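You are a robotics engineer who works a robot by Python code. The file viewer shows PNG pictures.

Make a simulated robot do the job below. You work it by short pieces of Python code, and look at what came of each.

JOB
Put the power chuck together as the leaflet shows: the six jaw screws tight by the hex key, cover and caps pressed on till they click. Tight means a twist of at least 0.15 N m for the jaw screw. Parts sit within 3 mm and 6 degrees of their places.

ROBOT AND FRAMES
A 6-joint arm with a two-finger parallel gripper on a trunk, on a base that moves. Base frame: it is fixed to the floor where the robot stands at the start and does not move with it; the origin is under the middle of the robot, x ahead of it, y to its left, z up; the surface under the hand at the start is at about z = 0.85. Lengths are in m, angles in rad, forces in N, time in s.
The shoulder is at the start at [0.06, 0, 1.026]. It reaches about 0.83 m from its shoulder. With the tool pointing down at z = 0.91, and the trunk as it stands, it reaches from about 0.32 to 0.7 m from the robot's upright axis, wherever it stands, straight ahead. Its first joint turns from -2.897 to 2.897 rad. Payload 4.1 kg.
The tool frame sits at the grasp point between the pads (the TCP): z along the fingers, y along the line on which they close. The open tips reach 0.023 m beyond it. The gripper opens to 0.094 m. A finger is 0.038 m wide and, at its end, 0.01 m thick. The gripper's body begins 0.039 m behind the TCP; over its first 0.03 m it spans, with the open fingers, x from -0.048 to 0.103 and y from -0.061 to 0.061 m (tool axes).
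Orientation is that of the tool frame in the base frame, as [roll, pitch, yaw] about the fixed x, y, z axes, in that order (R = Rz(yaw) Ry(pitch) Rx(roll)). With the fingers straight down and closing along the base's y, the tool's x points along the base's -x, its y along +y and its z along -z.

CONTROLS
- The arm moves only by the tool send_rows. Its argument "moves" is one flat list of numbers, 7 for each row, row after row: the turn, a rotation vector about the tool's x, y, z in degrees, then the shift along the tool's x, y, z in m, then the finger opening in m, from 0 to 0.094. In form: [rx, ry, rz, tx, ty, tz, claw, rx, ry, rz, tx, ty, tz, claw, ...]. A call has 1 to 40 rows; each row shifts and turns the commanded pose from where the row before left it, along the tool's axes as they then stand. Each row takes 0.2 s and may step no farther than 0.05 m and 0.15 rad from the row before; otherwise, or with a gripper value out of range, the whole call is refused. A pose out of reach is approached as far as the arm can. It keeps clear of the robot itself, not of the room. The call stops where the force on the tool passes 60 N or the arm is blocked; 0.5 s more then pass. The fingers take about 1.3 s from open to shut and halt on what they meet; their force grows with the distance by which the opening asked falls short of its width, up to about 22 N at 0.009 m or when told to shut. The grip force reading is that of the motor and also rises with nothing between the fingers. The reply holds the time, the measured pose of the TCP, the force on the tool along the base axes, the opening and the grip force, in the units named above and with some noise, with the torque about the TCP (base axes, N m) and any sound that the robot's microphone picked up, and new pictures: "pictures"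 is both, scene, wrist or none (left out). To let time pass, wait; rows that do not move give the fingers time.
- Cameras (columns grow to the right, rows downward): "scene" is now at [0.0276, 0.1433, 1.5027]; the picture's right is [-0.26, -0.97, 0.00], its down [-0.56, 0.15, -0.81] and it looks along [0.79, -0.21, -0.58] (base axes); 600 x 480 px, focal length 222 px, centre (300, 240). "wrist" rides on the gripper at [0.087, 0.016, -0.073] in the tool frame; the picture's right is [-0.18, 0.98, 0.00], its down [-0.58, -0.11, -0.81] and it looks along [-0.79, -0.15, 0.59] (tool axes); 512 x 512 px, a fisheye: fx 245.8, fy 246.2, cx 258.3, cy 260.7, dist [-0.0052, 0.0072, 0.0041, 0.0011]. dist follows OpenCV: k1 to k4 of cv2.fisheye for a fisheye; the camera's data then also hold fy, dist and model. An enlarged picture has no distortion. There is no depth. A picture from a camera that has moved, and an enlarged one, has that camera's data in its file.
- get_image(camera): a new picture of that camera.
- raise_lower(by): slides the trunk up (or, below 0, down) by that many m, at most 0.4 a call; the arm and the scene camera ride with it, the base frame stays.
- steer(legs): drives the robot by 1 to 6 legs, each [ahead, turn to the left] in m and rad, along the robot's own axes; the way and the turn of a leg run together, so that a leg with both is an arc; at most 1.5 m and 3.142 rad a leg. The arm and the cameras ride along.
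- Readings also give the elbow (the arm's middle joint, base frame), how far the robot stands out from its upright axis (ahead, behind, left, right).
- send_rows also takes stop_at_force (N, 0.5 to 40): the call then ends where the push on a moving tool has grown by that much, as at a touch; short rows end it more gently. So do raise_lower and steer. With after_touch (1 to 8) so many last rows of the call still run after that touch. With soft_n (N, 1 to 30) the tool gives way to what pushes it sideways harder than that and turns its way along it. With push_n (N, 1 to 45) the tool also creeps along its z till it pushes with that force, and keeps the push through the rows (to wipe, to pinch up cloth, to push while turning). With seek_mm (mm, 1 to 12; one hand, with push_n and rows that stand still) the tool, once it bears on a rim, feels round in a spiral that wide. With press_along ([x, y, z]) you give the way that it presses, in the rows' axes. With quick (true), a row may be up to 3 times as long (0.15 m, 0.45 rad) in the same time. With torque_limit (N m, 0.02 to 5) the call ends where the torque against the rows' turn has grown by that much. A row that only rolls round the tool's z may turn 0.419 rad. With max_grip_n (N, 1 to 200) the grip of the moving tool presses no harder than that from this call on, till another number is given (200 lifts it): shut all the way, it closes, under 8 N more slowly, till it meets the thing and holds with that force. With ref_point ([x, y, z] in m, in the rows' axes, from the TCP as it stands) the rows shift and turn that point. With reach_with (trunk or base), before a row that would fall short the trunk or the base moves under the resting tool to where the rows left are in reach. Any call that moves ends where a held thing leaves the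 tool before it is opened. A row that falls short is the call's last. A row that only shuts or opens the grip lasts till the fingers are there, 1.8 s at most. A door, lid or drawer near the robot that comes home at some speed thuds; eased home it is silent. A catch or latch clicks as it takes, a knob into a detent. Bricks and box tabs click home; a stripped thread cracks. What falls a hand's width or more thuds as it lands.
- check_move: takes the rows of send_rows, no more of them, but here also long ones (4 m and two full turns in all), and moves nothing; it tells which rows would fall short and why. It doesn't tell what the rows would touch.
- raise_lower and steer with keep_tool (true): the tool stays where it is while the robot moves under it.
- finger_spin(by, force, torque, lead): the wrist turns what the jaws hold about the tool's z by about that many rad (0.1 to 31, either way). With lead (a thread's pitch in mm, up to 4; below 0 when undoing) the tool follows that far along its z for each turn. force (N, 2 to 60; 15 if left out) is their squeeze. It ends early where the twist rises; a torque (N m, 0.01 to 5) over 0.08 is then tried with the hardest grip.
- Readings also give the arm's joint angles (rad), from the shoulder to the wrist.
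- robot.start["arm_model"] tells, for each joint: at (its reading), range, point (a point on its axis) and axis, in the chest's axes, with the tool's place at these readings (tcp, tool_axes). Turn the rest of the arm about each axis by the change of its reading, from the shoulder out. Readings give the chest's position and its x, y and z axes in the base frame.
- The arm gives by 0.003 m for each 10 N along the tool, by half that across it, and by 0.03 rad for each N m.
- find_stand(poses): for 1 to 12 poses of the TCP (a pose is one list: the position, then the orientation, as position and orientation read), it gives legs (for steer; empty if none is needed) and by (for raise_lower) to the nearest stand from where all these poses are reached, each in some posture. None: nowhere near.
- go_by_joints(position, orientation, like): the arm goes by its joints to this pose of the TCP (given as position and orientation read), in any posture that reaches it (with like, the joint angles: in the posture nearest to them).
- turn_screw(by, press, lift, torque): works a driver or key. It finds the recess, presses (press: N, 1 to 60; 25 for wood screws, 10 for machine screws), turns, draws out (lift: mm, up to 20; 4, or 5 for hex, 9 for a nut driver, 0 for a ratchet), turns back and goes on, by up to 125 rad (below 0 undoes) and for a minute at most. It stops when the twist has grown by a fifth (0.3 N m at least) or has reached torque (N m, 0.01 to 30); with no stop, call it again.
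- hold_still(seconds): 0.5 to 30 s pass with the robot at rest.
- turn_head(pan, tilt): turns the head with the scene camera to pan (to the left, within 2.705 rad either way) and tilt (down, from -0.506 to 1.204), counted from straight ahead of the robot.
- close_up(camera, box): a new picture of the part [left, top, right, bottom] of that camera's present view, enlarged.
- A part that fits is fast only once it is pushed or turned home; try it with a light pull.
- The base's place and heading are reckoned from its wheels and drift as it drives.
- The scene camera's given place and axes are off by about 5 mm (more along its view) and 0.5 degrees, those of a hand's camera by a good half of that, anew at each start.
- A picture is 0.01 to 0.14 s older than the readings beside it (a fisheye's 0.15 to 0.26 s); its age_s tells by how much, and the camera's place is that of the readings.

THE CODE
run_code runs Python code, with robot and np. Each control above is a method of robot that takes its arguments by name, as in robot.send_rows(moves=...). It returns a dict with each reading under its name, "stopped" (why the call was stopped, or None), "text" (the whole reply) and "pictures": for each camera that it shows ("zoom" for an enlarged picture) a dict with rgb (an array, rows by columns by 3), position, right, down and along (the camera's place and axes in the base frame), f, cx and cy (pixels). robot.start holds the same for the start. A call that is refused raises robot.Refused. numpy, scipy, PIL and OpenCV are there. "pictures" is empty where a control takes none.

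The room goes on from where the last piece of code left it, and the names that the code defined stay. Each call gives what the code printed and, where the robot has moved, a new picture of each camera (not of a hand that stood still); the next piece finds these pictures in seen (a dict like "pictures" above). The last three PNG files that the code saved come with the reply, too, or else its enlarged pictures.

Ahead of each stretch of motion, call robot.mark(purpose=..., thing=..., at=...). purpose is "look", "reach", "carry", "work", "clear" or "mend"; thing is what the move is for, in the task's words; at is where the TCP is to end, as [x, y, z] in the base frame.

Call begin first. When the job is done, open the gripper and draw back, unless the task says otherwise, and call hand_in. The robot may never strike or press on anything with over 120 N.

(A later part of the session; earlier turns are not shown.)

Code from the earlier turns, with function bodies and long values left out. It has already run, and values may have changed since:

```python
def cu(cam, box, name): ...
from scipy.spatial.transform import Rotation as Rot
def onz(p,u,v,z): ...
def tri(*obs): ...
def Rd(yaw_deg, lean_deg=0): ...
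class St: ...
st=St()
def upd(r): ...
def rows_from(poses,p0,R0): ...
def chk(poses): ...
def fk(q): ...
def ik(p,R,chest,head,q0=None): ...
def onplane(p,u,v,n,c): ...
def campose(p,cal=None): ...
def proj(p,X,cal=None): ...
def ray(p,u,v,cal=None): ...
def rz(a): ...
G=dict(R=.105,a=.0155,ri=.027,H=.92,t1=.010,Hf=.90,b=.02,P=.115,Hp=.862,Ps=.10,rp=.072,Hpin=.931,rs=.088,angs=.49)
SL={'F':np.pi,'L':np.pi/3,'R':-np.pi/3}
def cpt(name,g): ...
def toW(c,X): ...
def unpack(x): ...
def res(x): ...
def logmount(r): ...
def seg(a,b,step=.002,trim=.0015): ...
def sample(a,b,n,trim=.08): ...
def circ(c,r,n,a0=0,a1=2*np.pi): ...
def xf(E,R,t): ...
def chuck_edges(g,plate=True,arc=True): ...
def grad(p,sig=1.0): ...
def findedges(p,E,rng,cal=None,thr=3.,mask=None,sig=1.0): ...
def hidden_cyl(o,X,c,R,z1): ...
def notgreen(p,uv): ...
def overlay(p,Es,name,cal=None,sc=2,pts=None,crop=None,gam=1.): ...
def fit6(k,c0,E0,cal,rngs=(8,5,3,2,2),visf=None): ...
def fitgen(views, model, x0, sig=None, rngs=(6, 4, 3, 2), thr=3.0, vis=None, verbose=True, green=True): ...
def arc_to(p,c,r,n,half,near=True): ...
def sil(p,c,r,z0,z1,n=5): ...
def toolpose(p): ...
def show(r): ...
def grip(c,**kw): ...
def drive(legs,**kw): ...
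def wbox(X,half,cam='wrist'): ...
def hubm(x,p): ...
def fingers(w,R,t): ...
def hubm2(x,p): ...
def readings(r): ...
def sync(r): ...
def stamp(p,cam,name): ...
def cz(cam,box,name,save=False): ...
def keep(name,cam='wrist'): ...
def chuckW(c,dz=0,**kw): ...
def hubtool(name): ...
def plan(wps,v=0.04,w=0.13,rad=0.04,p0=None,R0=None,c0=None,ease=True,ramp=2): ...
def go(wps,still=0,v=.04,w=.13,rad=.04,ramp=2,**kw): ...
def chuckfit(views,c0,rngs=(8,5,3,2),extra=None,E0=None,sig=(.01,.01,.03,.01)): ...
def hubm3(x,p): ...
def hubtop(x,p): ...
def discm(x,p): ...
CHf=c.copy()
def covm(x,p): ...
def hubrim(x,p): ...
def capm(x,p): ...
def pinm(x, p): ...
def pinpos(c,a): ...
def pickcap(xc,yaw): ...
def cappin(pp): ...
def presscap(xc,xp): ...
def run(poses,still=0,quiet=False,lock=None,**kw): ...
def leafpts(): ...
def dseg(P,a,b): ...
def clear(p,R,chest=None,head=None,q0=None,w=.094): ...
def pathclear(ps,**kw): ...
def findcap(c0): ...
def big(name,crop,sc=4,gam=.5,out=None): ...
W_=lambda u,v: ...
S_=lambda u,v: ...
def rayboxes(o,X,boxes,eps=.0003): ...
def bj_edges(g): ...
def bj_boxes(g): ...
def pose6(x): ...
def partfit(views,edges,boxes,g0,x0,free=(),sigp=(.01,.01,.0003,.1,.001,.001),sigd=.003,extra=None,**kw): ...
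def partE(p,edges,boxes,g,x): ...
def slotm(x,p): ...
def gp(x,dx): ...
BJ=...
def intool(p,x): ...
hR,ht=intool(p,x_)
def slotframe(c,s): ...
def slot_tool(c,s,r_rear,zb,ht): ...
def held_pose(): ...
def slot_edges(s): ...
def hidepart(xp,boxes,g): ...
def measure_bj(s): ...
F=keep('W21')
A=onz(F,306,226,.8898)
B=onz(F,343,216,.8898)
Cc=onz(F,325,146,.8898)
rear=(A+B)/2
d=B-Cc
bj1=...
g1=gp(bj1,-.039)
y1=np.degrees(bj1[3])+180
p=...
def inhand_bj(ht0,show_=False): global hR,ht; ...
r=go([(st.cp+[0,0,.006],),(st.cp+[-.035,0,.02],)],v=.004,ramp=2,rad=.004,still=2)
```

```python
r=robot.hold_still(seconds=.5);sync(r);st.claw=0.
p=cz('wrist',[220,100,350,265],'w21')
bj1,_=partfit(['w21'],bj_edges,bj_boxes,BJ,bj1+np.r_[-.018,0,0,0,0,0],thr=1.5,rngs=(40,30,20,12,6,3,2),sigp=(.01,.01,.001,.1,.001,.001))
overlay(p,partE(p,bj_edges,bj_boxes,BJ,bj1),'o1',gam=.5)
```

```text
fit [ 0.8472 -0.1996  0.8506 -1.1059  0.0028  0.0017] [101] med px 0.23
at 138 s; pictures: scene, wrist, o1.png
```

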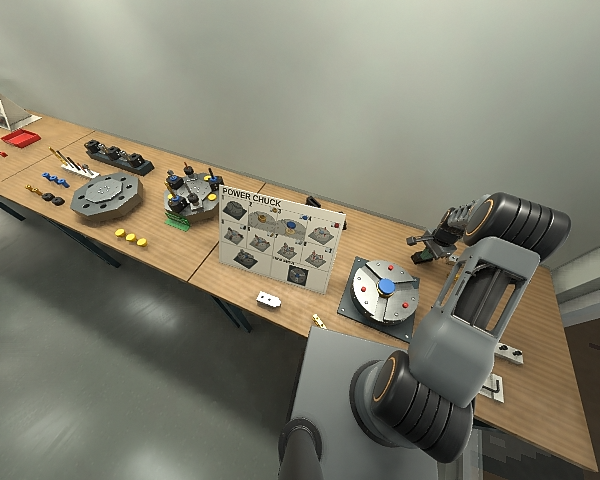

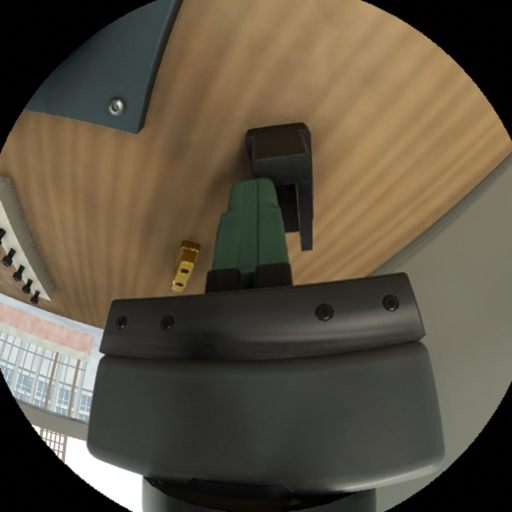

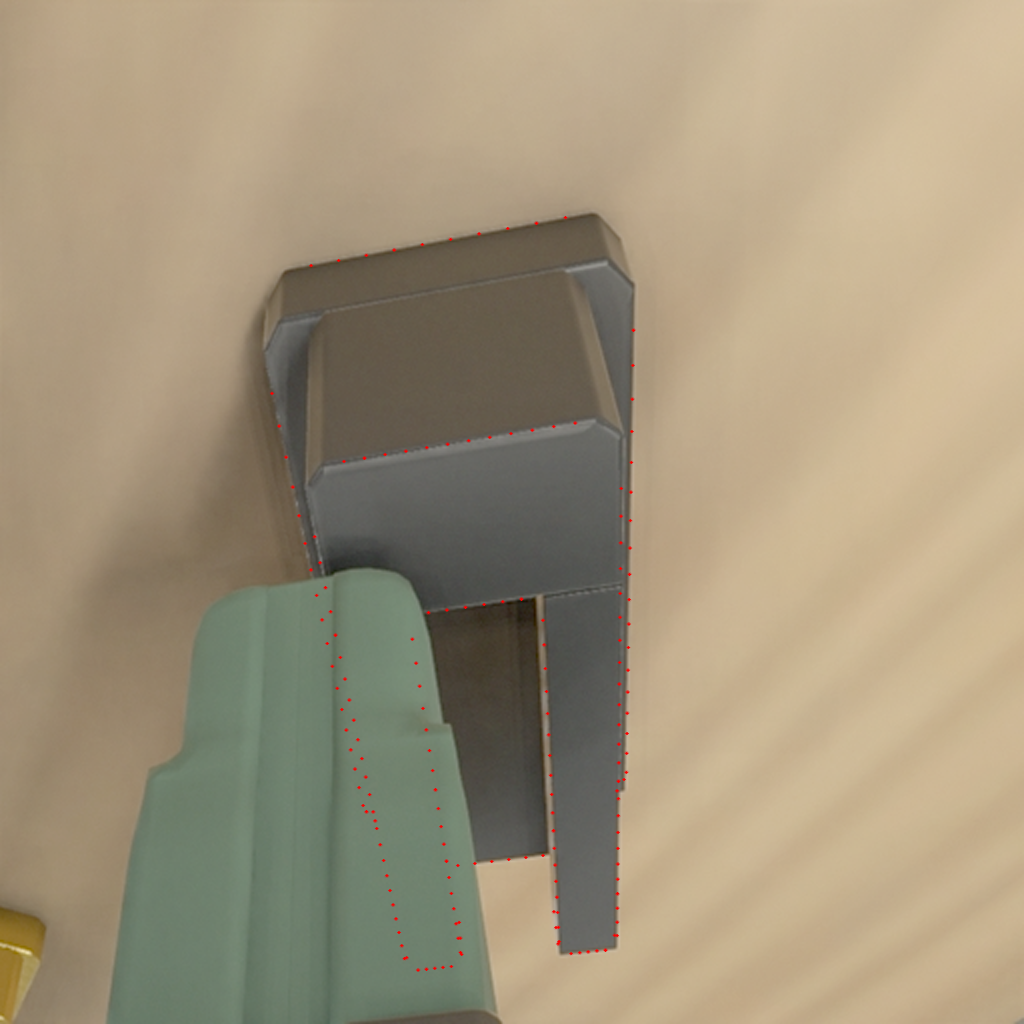

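```python
g1=gp(bj1,-.033);y1=np.degrees(bj1[3])+180
robot.mark(purpose='mend',thing='base jaw',at=[*g1,.887])
r=go([([*st.cp[:2],.926],None,.046),([*g1,.926],Rd(y1),.046)],v=.008,w=.08,quiet=True,still=1)
r=go([([*g1,.8872],None,.044)],v=.012,quiet=True)
r=grip(0.,quiet=True);r=grip(0.,still=2)
inhand_bj([-.033,.0006,.0366])
for i in range(2):
    r=go([(st.cp+[0,0,.003],)],v=.001,ramp=0,still=2,quiet=True)
    print(r['mean force'],r['torque'],r['gripper_width'],r['gripper_force'],st.cp[2],st.m[2]);x_=inhand_bj(ht,True)
```

```text
t 143.4 p [ 0.8329 -0.1702  0.8869] yaw 116.56 z-axis [ 0.0002 -0.0004 -1.    ] F [-0.2, 0.1, 0.4] T [-0.19, 0.0, 0.0] w 0.0279 gf 22.2  
   > mean force: [-0.11, -0.13, 0.31]
   cam-cmd [ 0.4 -1.   1.1] tcp-cmd [0.9 0.  0.9] deg [-0.05  0.   -0.14] q [0.323, 1.0, 0.0, 1.412, 0.003, 0.728, 0.782] chest z 1.1523
in tool [-32.88   0.14  36.25] [-0.12 -0.04  0.05]
[0.23, 0.06, -5.89] [-0.02, -0.01, -0.01] 0.0279 21.8 0.8899446956885542 0.887937237890021
in tool [-32.78   0.19  36.31] [-0.02  0.05  0.05]
[0.31, 0.28, -5.65] [-0.06, 0.01, 0.04] 0.0279 22.0 0.8929446956885542 0.8905910189363346
in tool [-32.82   0.18  36.33] [-0.02  0.03  0.07]
at 146 s; pictures: scene, wrist, o1.png
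```

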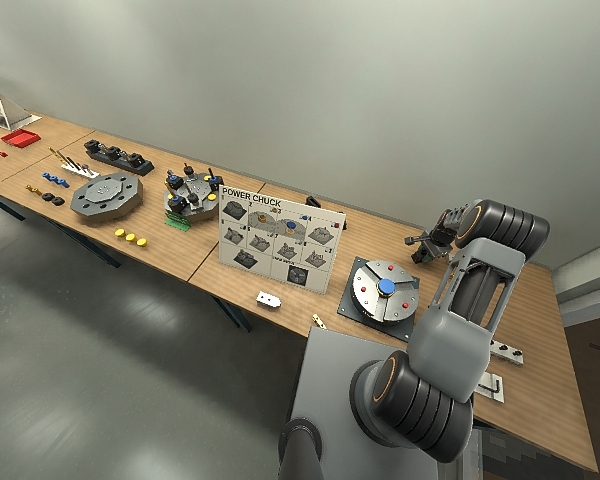

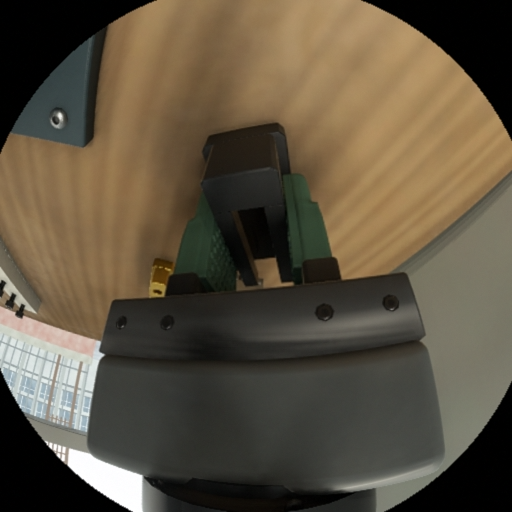

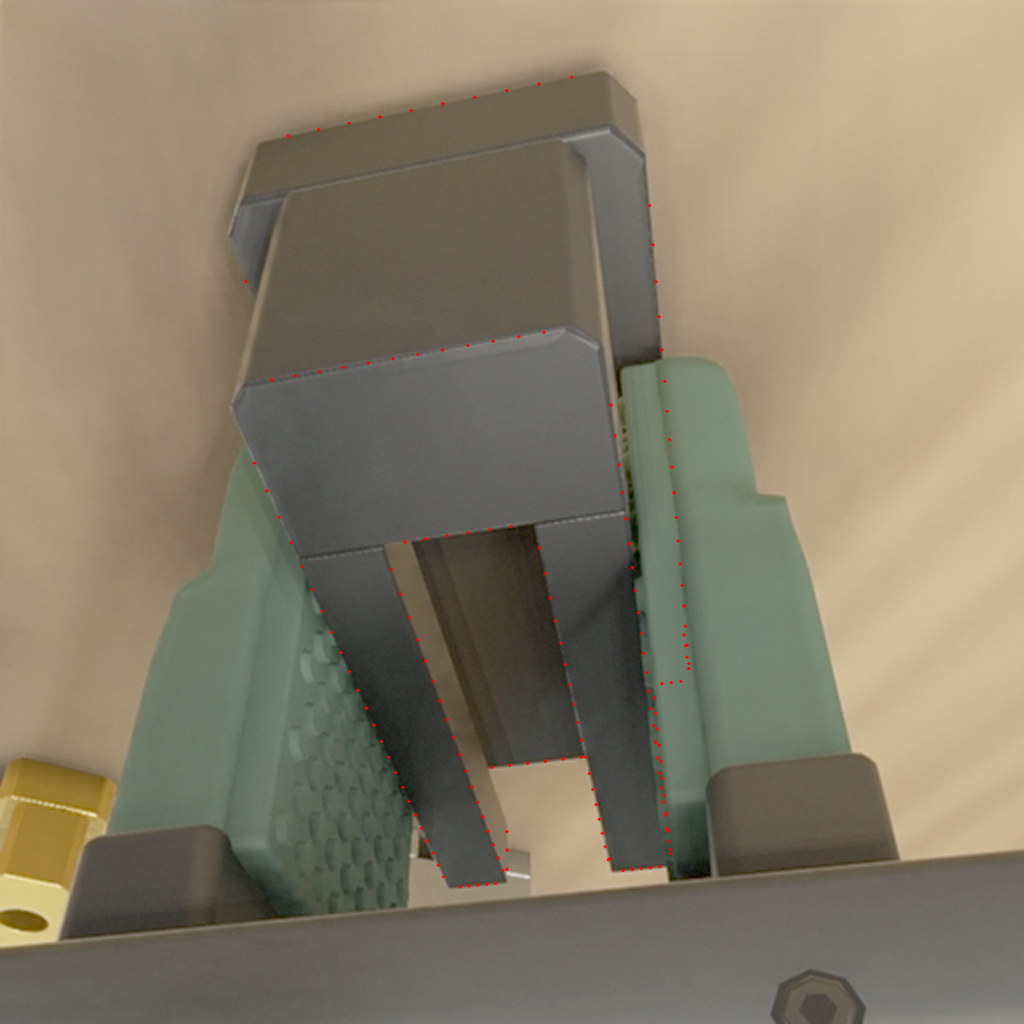

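```python
robot.mark(purpose='carry',thing='base jaw',at=[.688,-.156,.933])
r=go([(st.cp+[-.04,0,.004],)],v=.010,ramp=2,still=2)
x_=inhand_bj(ht,True)
```

```text
t 147.5 p [ 0.793  -0.1704  0.897 ] yaw 116.47 z-axis [ 0.0017  0.0003 -1.    ] F [0.2, -0.5, -6.0] T [-0.04, -0.03, 0.03] w 0.0279 gf 22.2  
   > mean force: [-0.28, 0.03, -5.77]
   cam-cmd [ 1.3 -0.8  1.1] tcp-cmd [-0.6  0.  -0.5] deg [-0.   -0.09 -0.22] q [0.349, 0.888, 0.0, 1.611, 0.003, 0.641, 0.756] chest z 1.1523
in tool [-32.79   0.28  36.28] [0.04 0.03 0.15]
at 148 s; pictures: scene, wrist, o1.png
```

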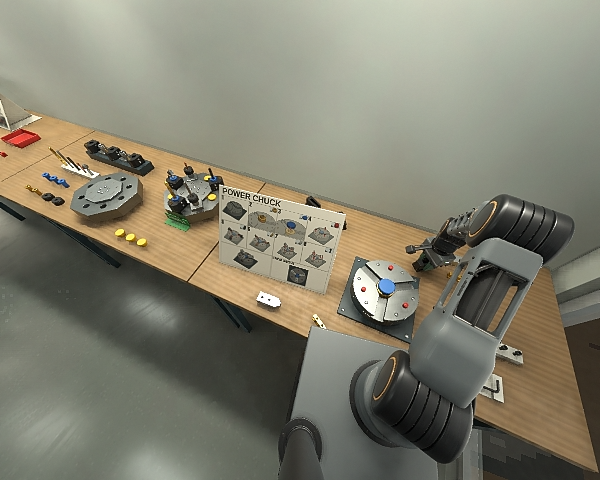

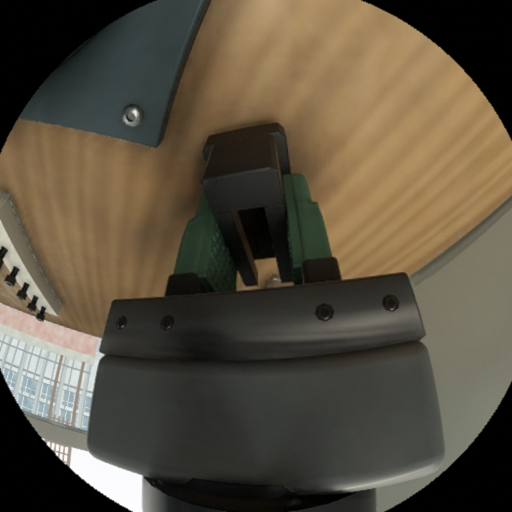

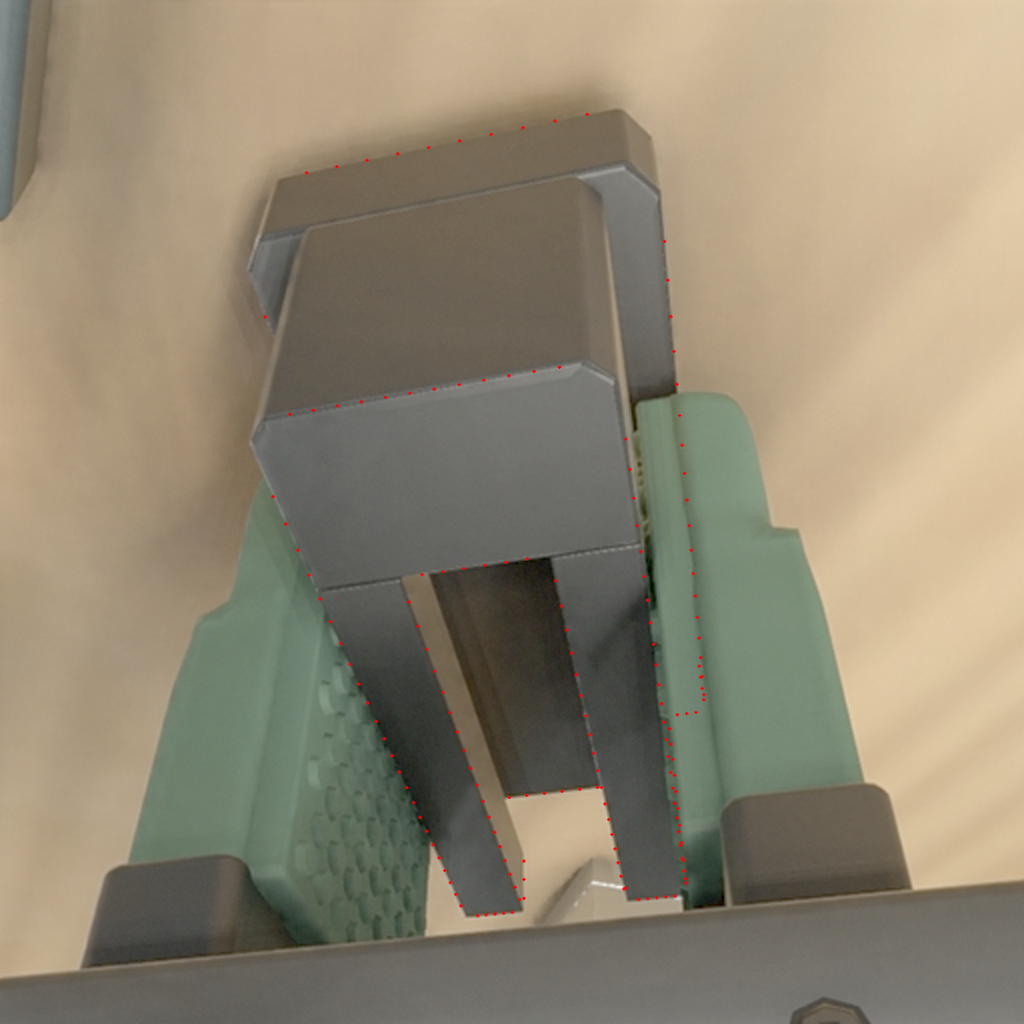

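```python
p_,R_=slot_tool(CHf,'R',.110+BJ['L'],G['Hf']+.001,ht);print(p_)
ps=plan([([.788,-.172,.912],),(p_+rz(CHf[2]+SL['R'])@[.016,.01,.002],R_),(p_,R_)],v=.008,w=.05,rad=.015,ramp=3);print(len(ps))
r=run(ps,still=2)
if not r['stopped']:
    inhand_bj(ht);x_,c=measure_bj('R')
```

```text
[ 0.6894 -0.157   0.9325]
19
t 151.8 p [ 0.6896 -0.1566  0.9324] yaw 110.65 z-axis [-0.0018 -0.0006 -1.    ] F [0.0, 1.1, -5.3] T [-0.06, -0.03, 0.02] w 0.0279 gf 21.8  
   > mean force: [-0.05, -0.11, -5.26]
   cam-cmd [ 0.6  1.3 -0.7] tcp-cmd [0.6 1.2 0.2] deg [-0.04  0.11  0.19] q [0.403, 0.595, 0.0, 2.061, -0.002, 0.485, 0.81] chest z 1.1523
in tool [-32.78   0.79  36.05] [ 0.61 -0.13  0.41]
fit [ 0.7019 -0.1871  0.8962 -1.2036  0.009  -0.0014] [80] med px 0.23
fit [ 0.6374 -0.0161 -0.1601 -0.    ] [62, 36] med px 0.24
lead [109.9022  -0.8213   0.6928] rear [182.7076  -0.5533   0.7938] rot [ 0.5171 -0.0785  0.2113]
at 152 s; pictures: scene, wrist, o1.png
```

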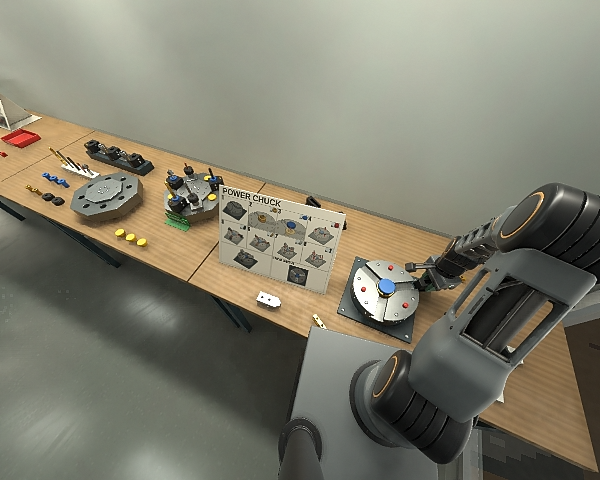

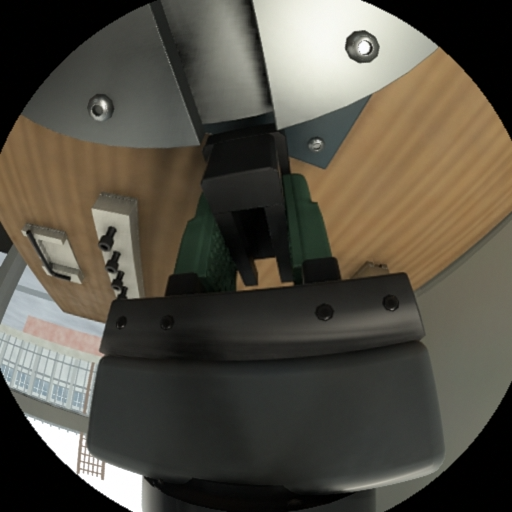

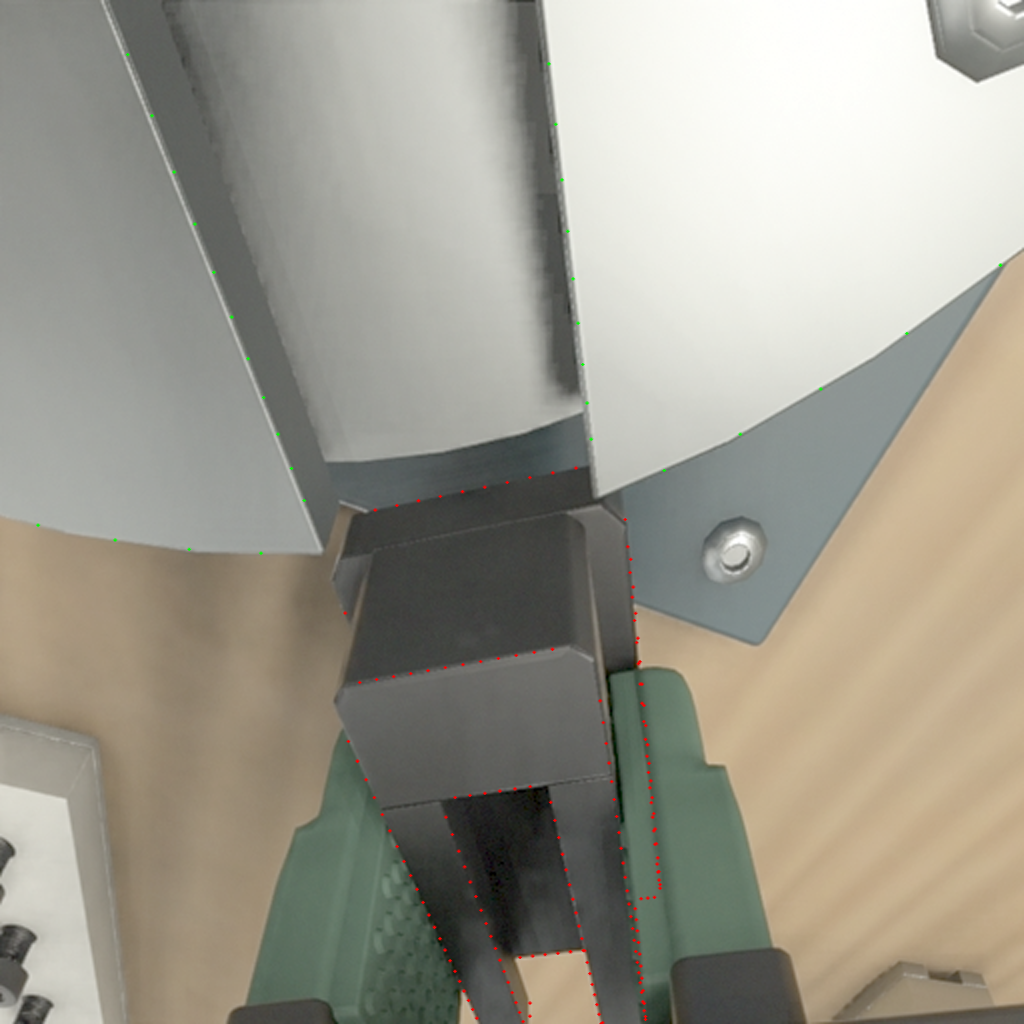

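```python
CHf=c.copy();Rs,ts=slotframe(c,'R')
robot.mark(purpose='work',thing='base jaw',at=list(st.cp+Rs@[-.023,.0009,0]))
p1=st.cp+Rs@[-.001,.0009,0]
r=run(plan([(p1,),(p1+Rs@[-.0215,0,0],)],v=.0012,rad=.0003,ramp=0),stop_at_force=6)
inhand_bj(ht);x_,c=measure_bj('R')
```

```text
t 154.3 p [ 0.6882 -0.1504  0.9324] yaw 110.79 z-axis [ 0.0068 -0.0047 -1.    ] F [1.5, -2.9, -5.4] T [-0.12, -0.05, 0.06] w 0.0279 gf 22.8 STOP: stopped in row 10: the force on the tool changed by as much as was asked; the commanded pose now lies on the row's line, as far along as the tool got
   cam-cmd [  6.6 -14.7   0.6] tcp-cmd [  5.6 -15.4   0.2] deg [-0.26 -0.42  0.28] q [0.389, 0.586, 0.0, 2.079, -0.003, 0.468, 0.822] chest z 1.1523
in tool [-32.81   0.81  36.23] [ 0.64 -0.02  0.45]
fit [ 0.7009 -0.181   0.8964 -1.2006  0.0156 -0.0085] [77] med px 0.23
fit [ 0.637  -0.0163 -0.162  -0.0006] [67, 40] med px 0.25
lead [103.9235   0.8768   0.9654] rear [176.7242   1.4987   1.5813] rot [ 0.8985 -0.4809  0.4932]
at 154 s; pictures: scene, wrist, o1.png
```

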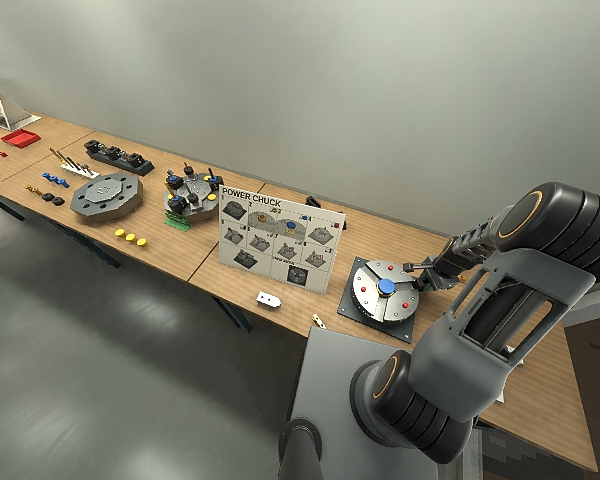

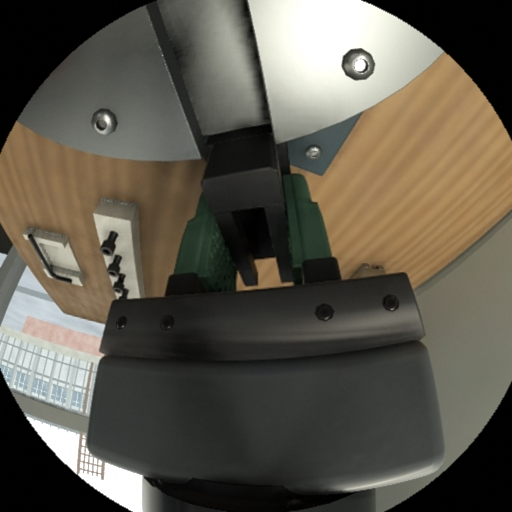

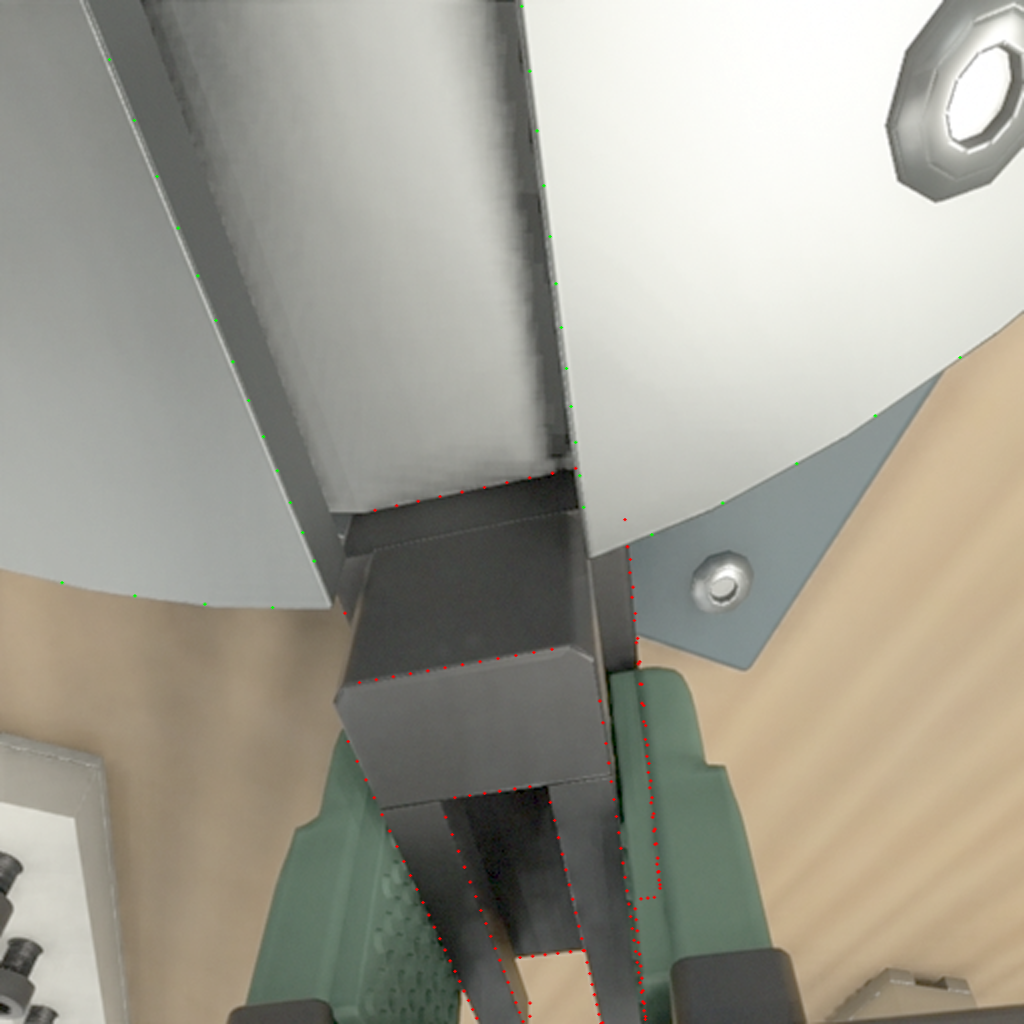

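```python
p1=st.cp+Rs@[.0008,-.0005,-.0007];p2=p1+[0,0,-.0008]
r=run([(p1,st.cR,0.),(p2,st.cR,0.)],still=2)
r=run(plan([(p2+Rs@[-.0165,0,0],)],v=.0012,rad=.0003,ramp=0),stop_at_force=7)
inhand_bj(ht);x_,c=measure_bj('R')
```

```text
t 155.2 p [ 0.6881 -0.1513  0.9309] yaw 110.74 z-axis [ 0.003  -0.0043 -1.    ] F [-0.1, -0.3, -5.6] T [-0.06, 0.0, 0.03] w 0.0279 gf 22.3  
   > mean force: [-0.13, -0.52, -5.93]
   cam-cmd [ 0.  -0.  -0.5] tcp-cmd [ 0.1  1.1 -1. ] deg [-0.24 -0.2   0.22] q [0.393, 0.595, 0.0, 2.077, 0.002, 0.466, 0.815] chest z 1.1523
t 156.6 p [ 0.688  -0.1512  0.9309] yaw 110.89 z-axis [ 0.0073 -0.0051 -1.    ] F [0.7, -3.6, -5.5] T [-0.13, 0.0, 0.03] w 0.0279 gf 22.0 STOP: stopped in row 4: the force on the tool changed by as much as was asked; the commanded pose now lies on the row's line, as far along as the tool got
   cam-cmd [  5.6 -15.6   1. ] tcp-cmd [  7.2 -14.5  -0.4] deg [-0.28 -0.45  0.37] q [0.391, 0.592, 0.0, 2.079, -0.002, 0.463, 0.817] chest z 1.1523
in tool [-33.94   0.85  36.05] [ 0.69 -0.86  0.52]
fit [ 0.7012 -0.1829  0.8951 -1.1972  0.0178 -0.0239] [78] med px 0.26
fit [ 0.6373 -0.0169 -0.1628 -0.0002] [65, 39] med px 0.25
lead [105.0729   0.2696  -1.9262] rear [177.8521   1.2047  -0.1865] rot [ 1.0307 -1.3626  0.7483]
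at 157 s; pictures: scene, wrist, o1.png
```

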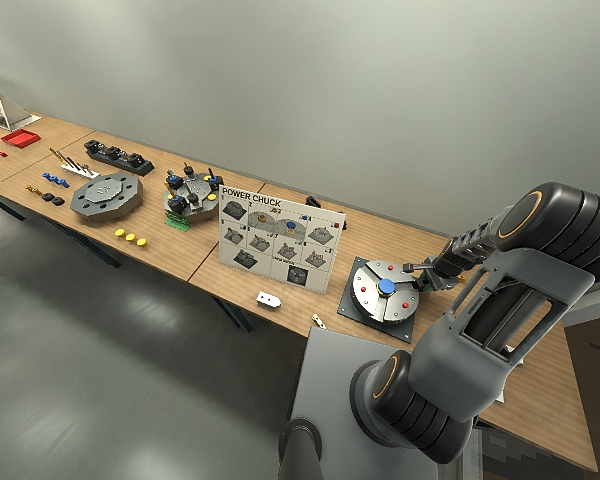

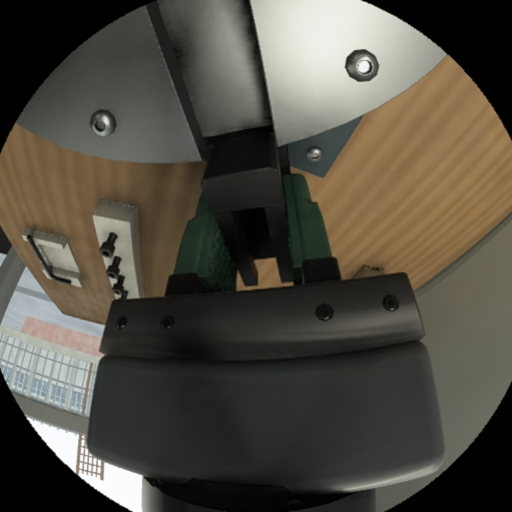

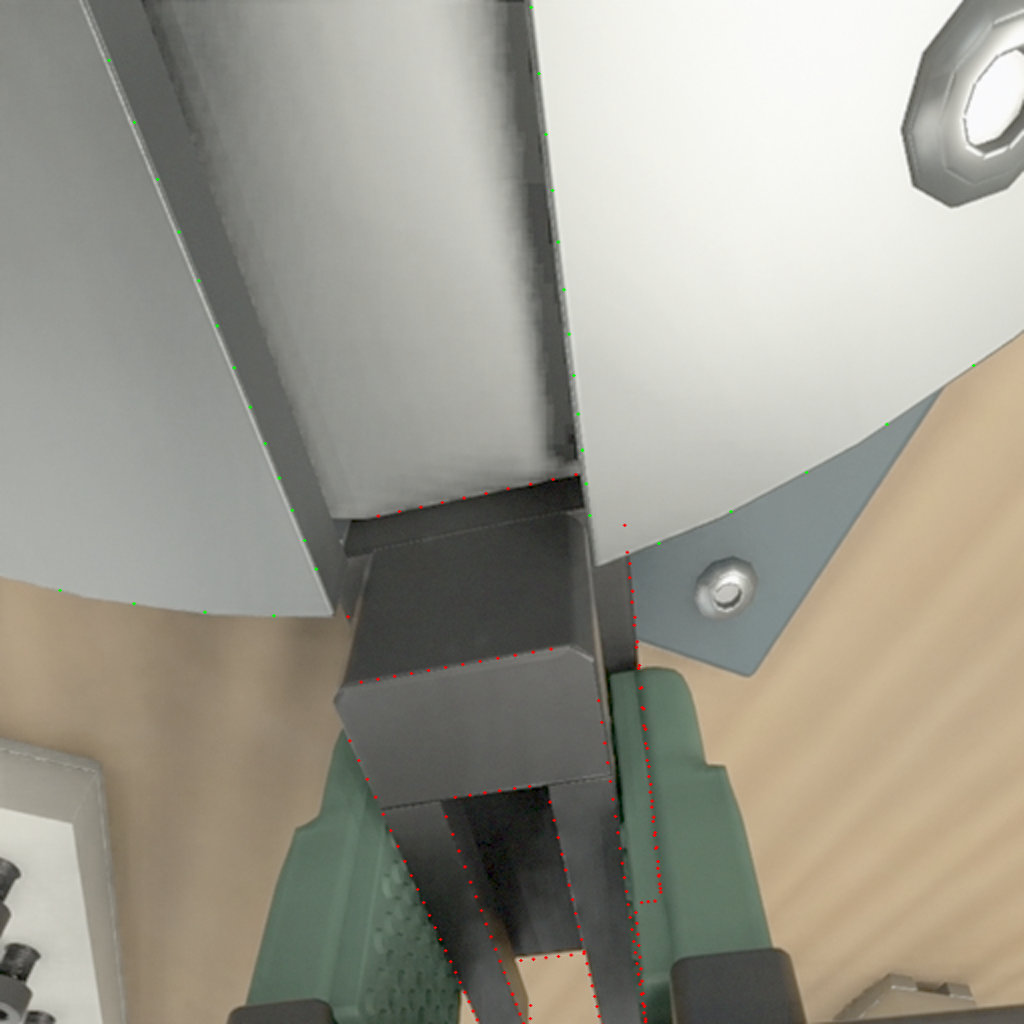

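```python
for i in range(5):
    r=run([(st.cp+[0,0,.0005]+Rs@[-.0002,0,0],st.cR,0.)],still=2,quiet=True)
    F=np.array(r['mean force'])@Rs;print(i,np.round(F,1),r['torque'],st.m)
    if F[0]<1.5: break
cz('wrist',[190,100,310,180],'w22');big('w22',(0,0,512,512),2,.5,'o1')
```

```text
0 [ 3.4  0.4 -6.4] [-0.15, -0.09, 0.03] [ 0.6888 -0.1506  0.9301]
1 [ 4.3  0.1 -7. ] [-0.2, -0.12, 0.02] [ 0.6879 -0.1501  0.9321]
2 [ 4.8  0.8 -6.7] [-0.25, -0.15, 0.05] [ 0.6879 -0.1501  0.9321]
3 [ 5.4  0.7 -7.2] [-0.27, -0.13, 0.05] [ 0.6873 -0.1509  0.9323]
4 [-0.3  0.  -6. ] [-0.01, 0.01, 0.02] [ 0.6879 -0.1485  0.9328]
at 160 s; pictures: scene, wrist, o1.png
```

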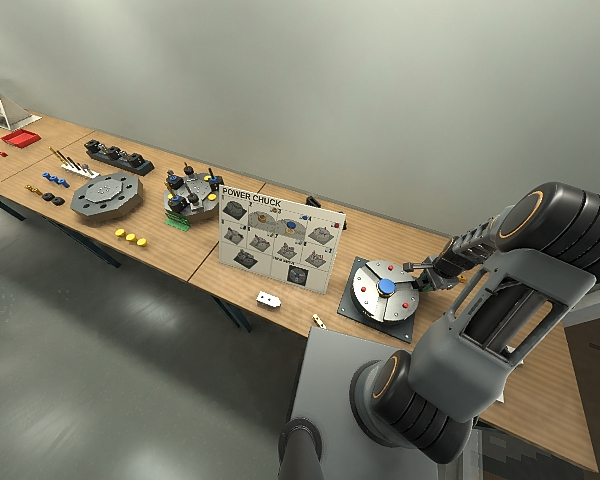

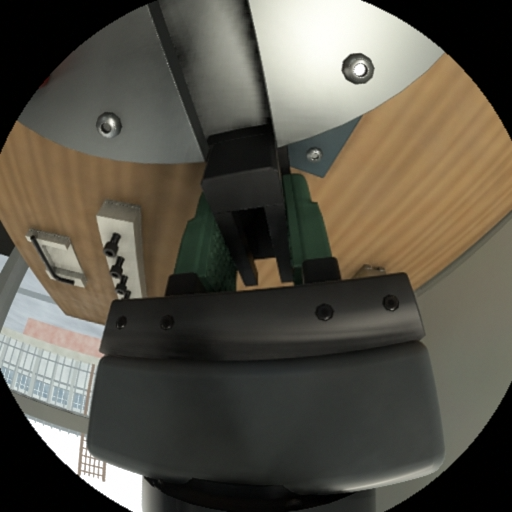

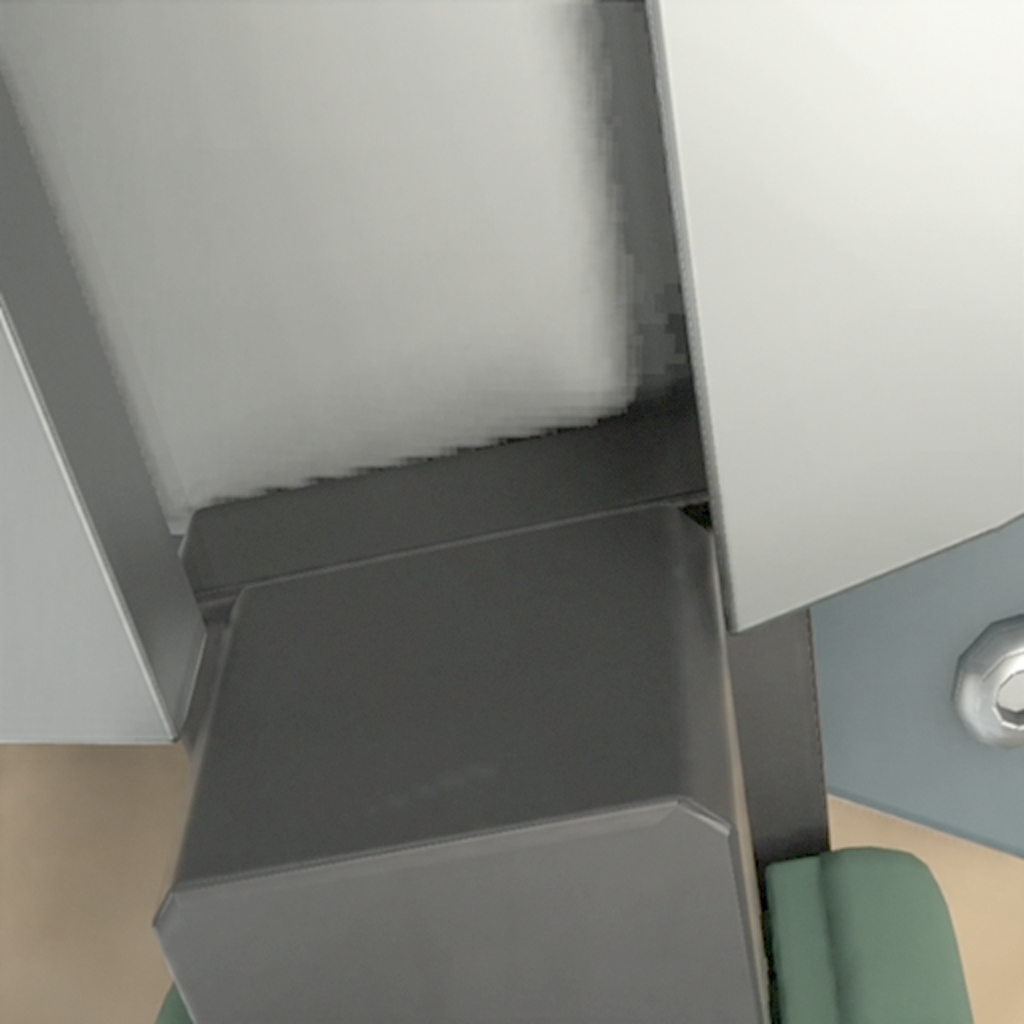

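```python
r=run(plan([(st.cp+Rs@[-.020,0,0],)],v=.0015,ramp=0),stop_at_force=5)
cz('wrist',[170,100,340,260],'w22');big('w22',(0,0,512,512),2,.5,'o2')
x_,c=measure_bj('R')
```

```text
t 161.6 p [ 0.6859 -0.1458  0.9334] yaw 110.42 z-axis [ 0.0027  0.0031 -1.    ] F [-0.5, 0.6, -7.2] T [-0.06, -0.01, 0.02] w 0.0279 gf 22.5 STOP: stopped in row 5: the force on the tool changed by as much as was asked; the commanded pose now lies on the row's line, as far along as the tool got
   cam-cmd [  4.7 -14.5   0.2] tcp-cmd [  4.8 -14.4  -0.1] deg [ 0.19 -0.19 -0.1 ] q [0.386, 0.579, 0.0, 2.091, 0.01, 0.468, 0.819] chest z 1.1523
fit [ 0.6983 -0.1761  0.8973 -1.2064  0.0154 -0.002 ] [72] med px 0.25
fit [ 0.6374 -0.0161 -0.162  -0.0004] [65, 42] med px 0.26
lead [98.4186  0.1004  2.1693] rear [171.2241   0.3058   2.3132] rot [ 0.8835 -0.112   0.1625]
at 162 s; pictures: scene, wrist, o2.png, o1.png
```

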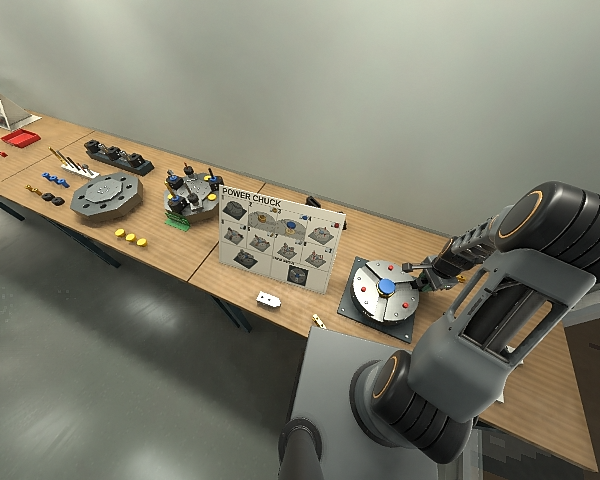

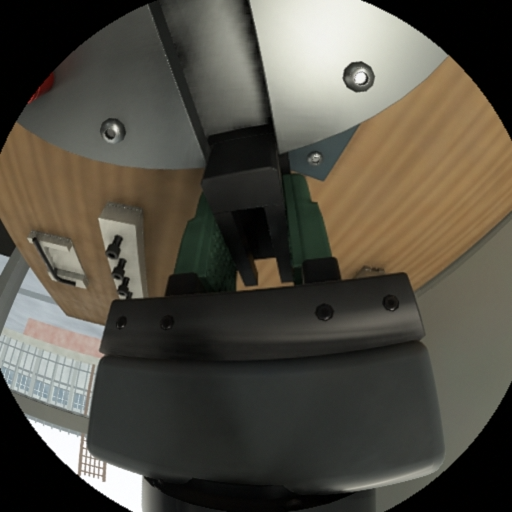

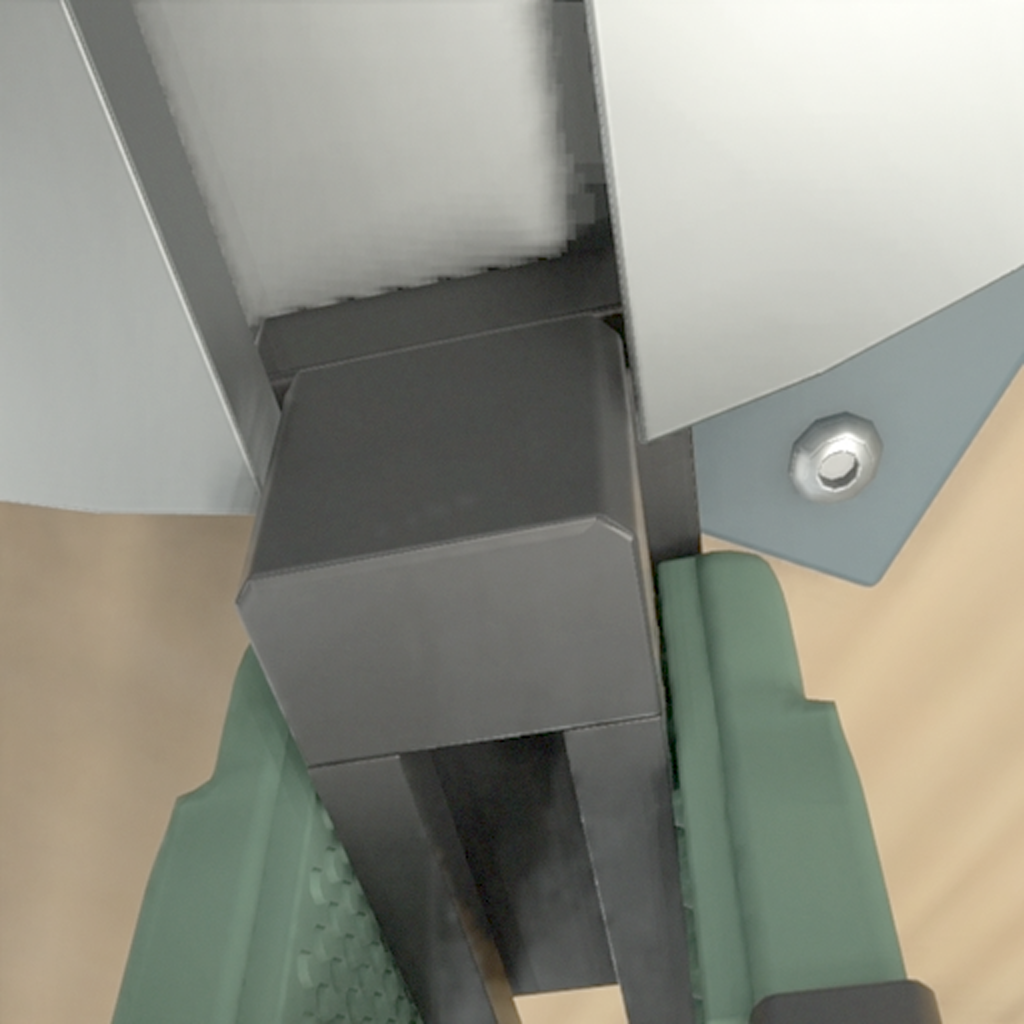

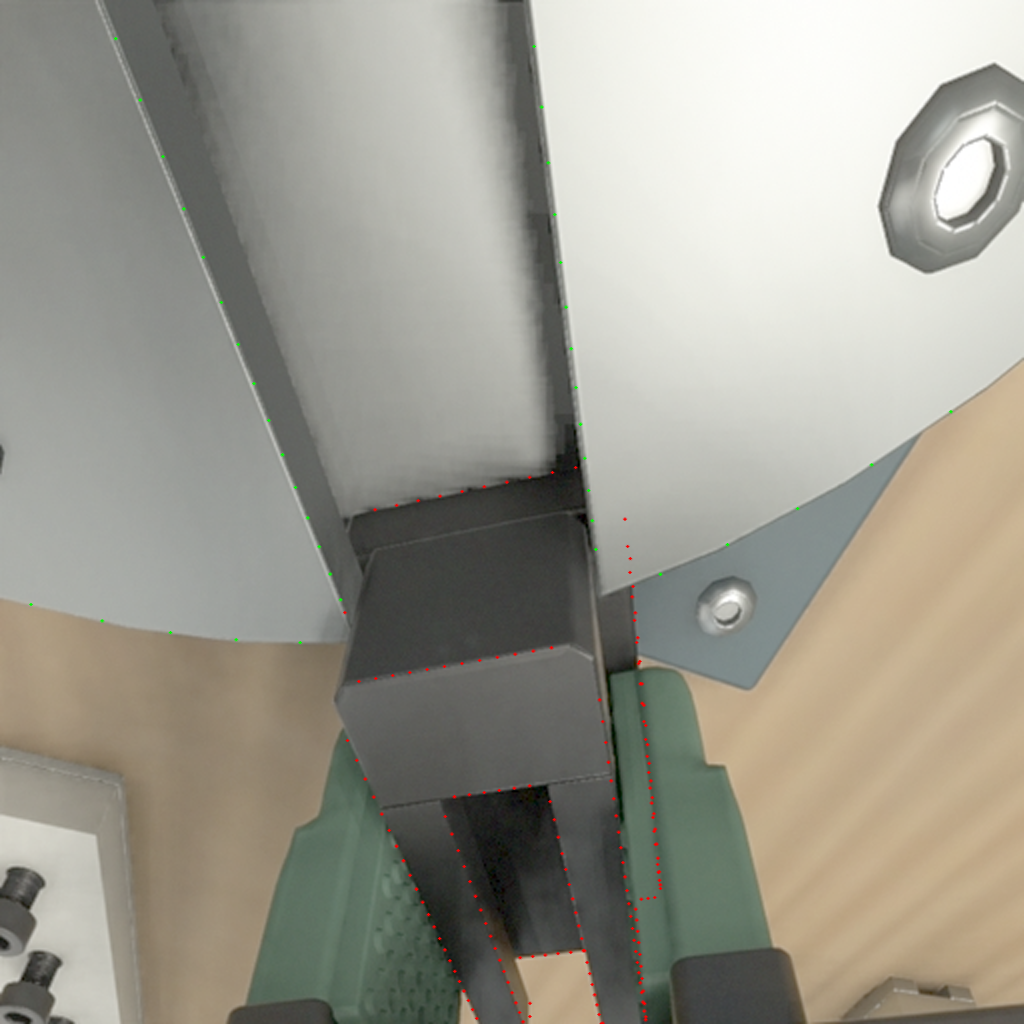

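```python
p1=st.cp+[0,0,-.0006]
r=run([(p1,st.cR,0.)]+plan([(p1+Rs@[-.012,0,0],)],p0=p1,v=.0012,ramp=0),stop_at_force=8,still=2)
x_,c=measure_bj('R')
```

```text
t 164.3 p [ 0.6817 -0.1346  0.9328] yaw 110.62 z-axis [ 0.0025  0.0028 -1.    ] F [-2.2, 0.0, -6.5] T [-0.04, 0.01, 0.08] w 0.0279 gf 22.0  
   > mean force: [-1.07, -0.45, -5.81]
   cam-cmd [0.8 0.5 1.2] tcp-cmd [0.2 1.3 1. ] deg [ 0.17 -0.18  0.11] q [0.36, 0.567, 0.0, 2.119, 0.01, 0.454, 0.843] chest z 1.1523
fit [ 0.6941 -0.1649  0.8967 -1.2036  0.0149 -0.0029] [67] med px 0.21
fit [ 0.6369 -0.0167 -0.1616 -0.0006] [62, 40] med px 0.26
lead [86.0852  0.6552  1.6546] rear [158.8898   1.0377   1.8647] rot [ 0.8554 -0.1631  0.3022]
at 164 s; pictures: scene, wrist, o1.png
```

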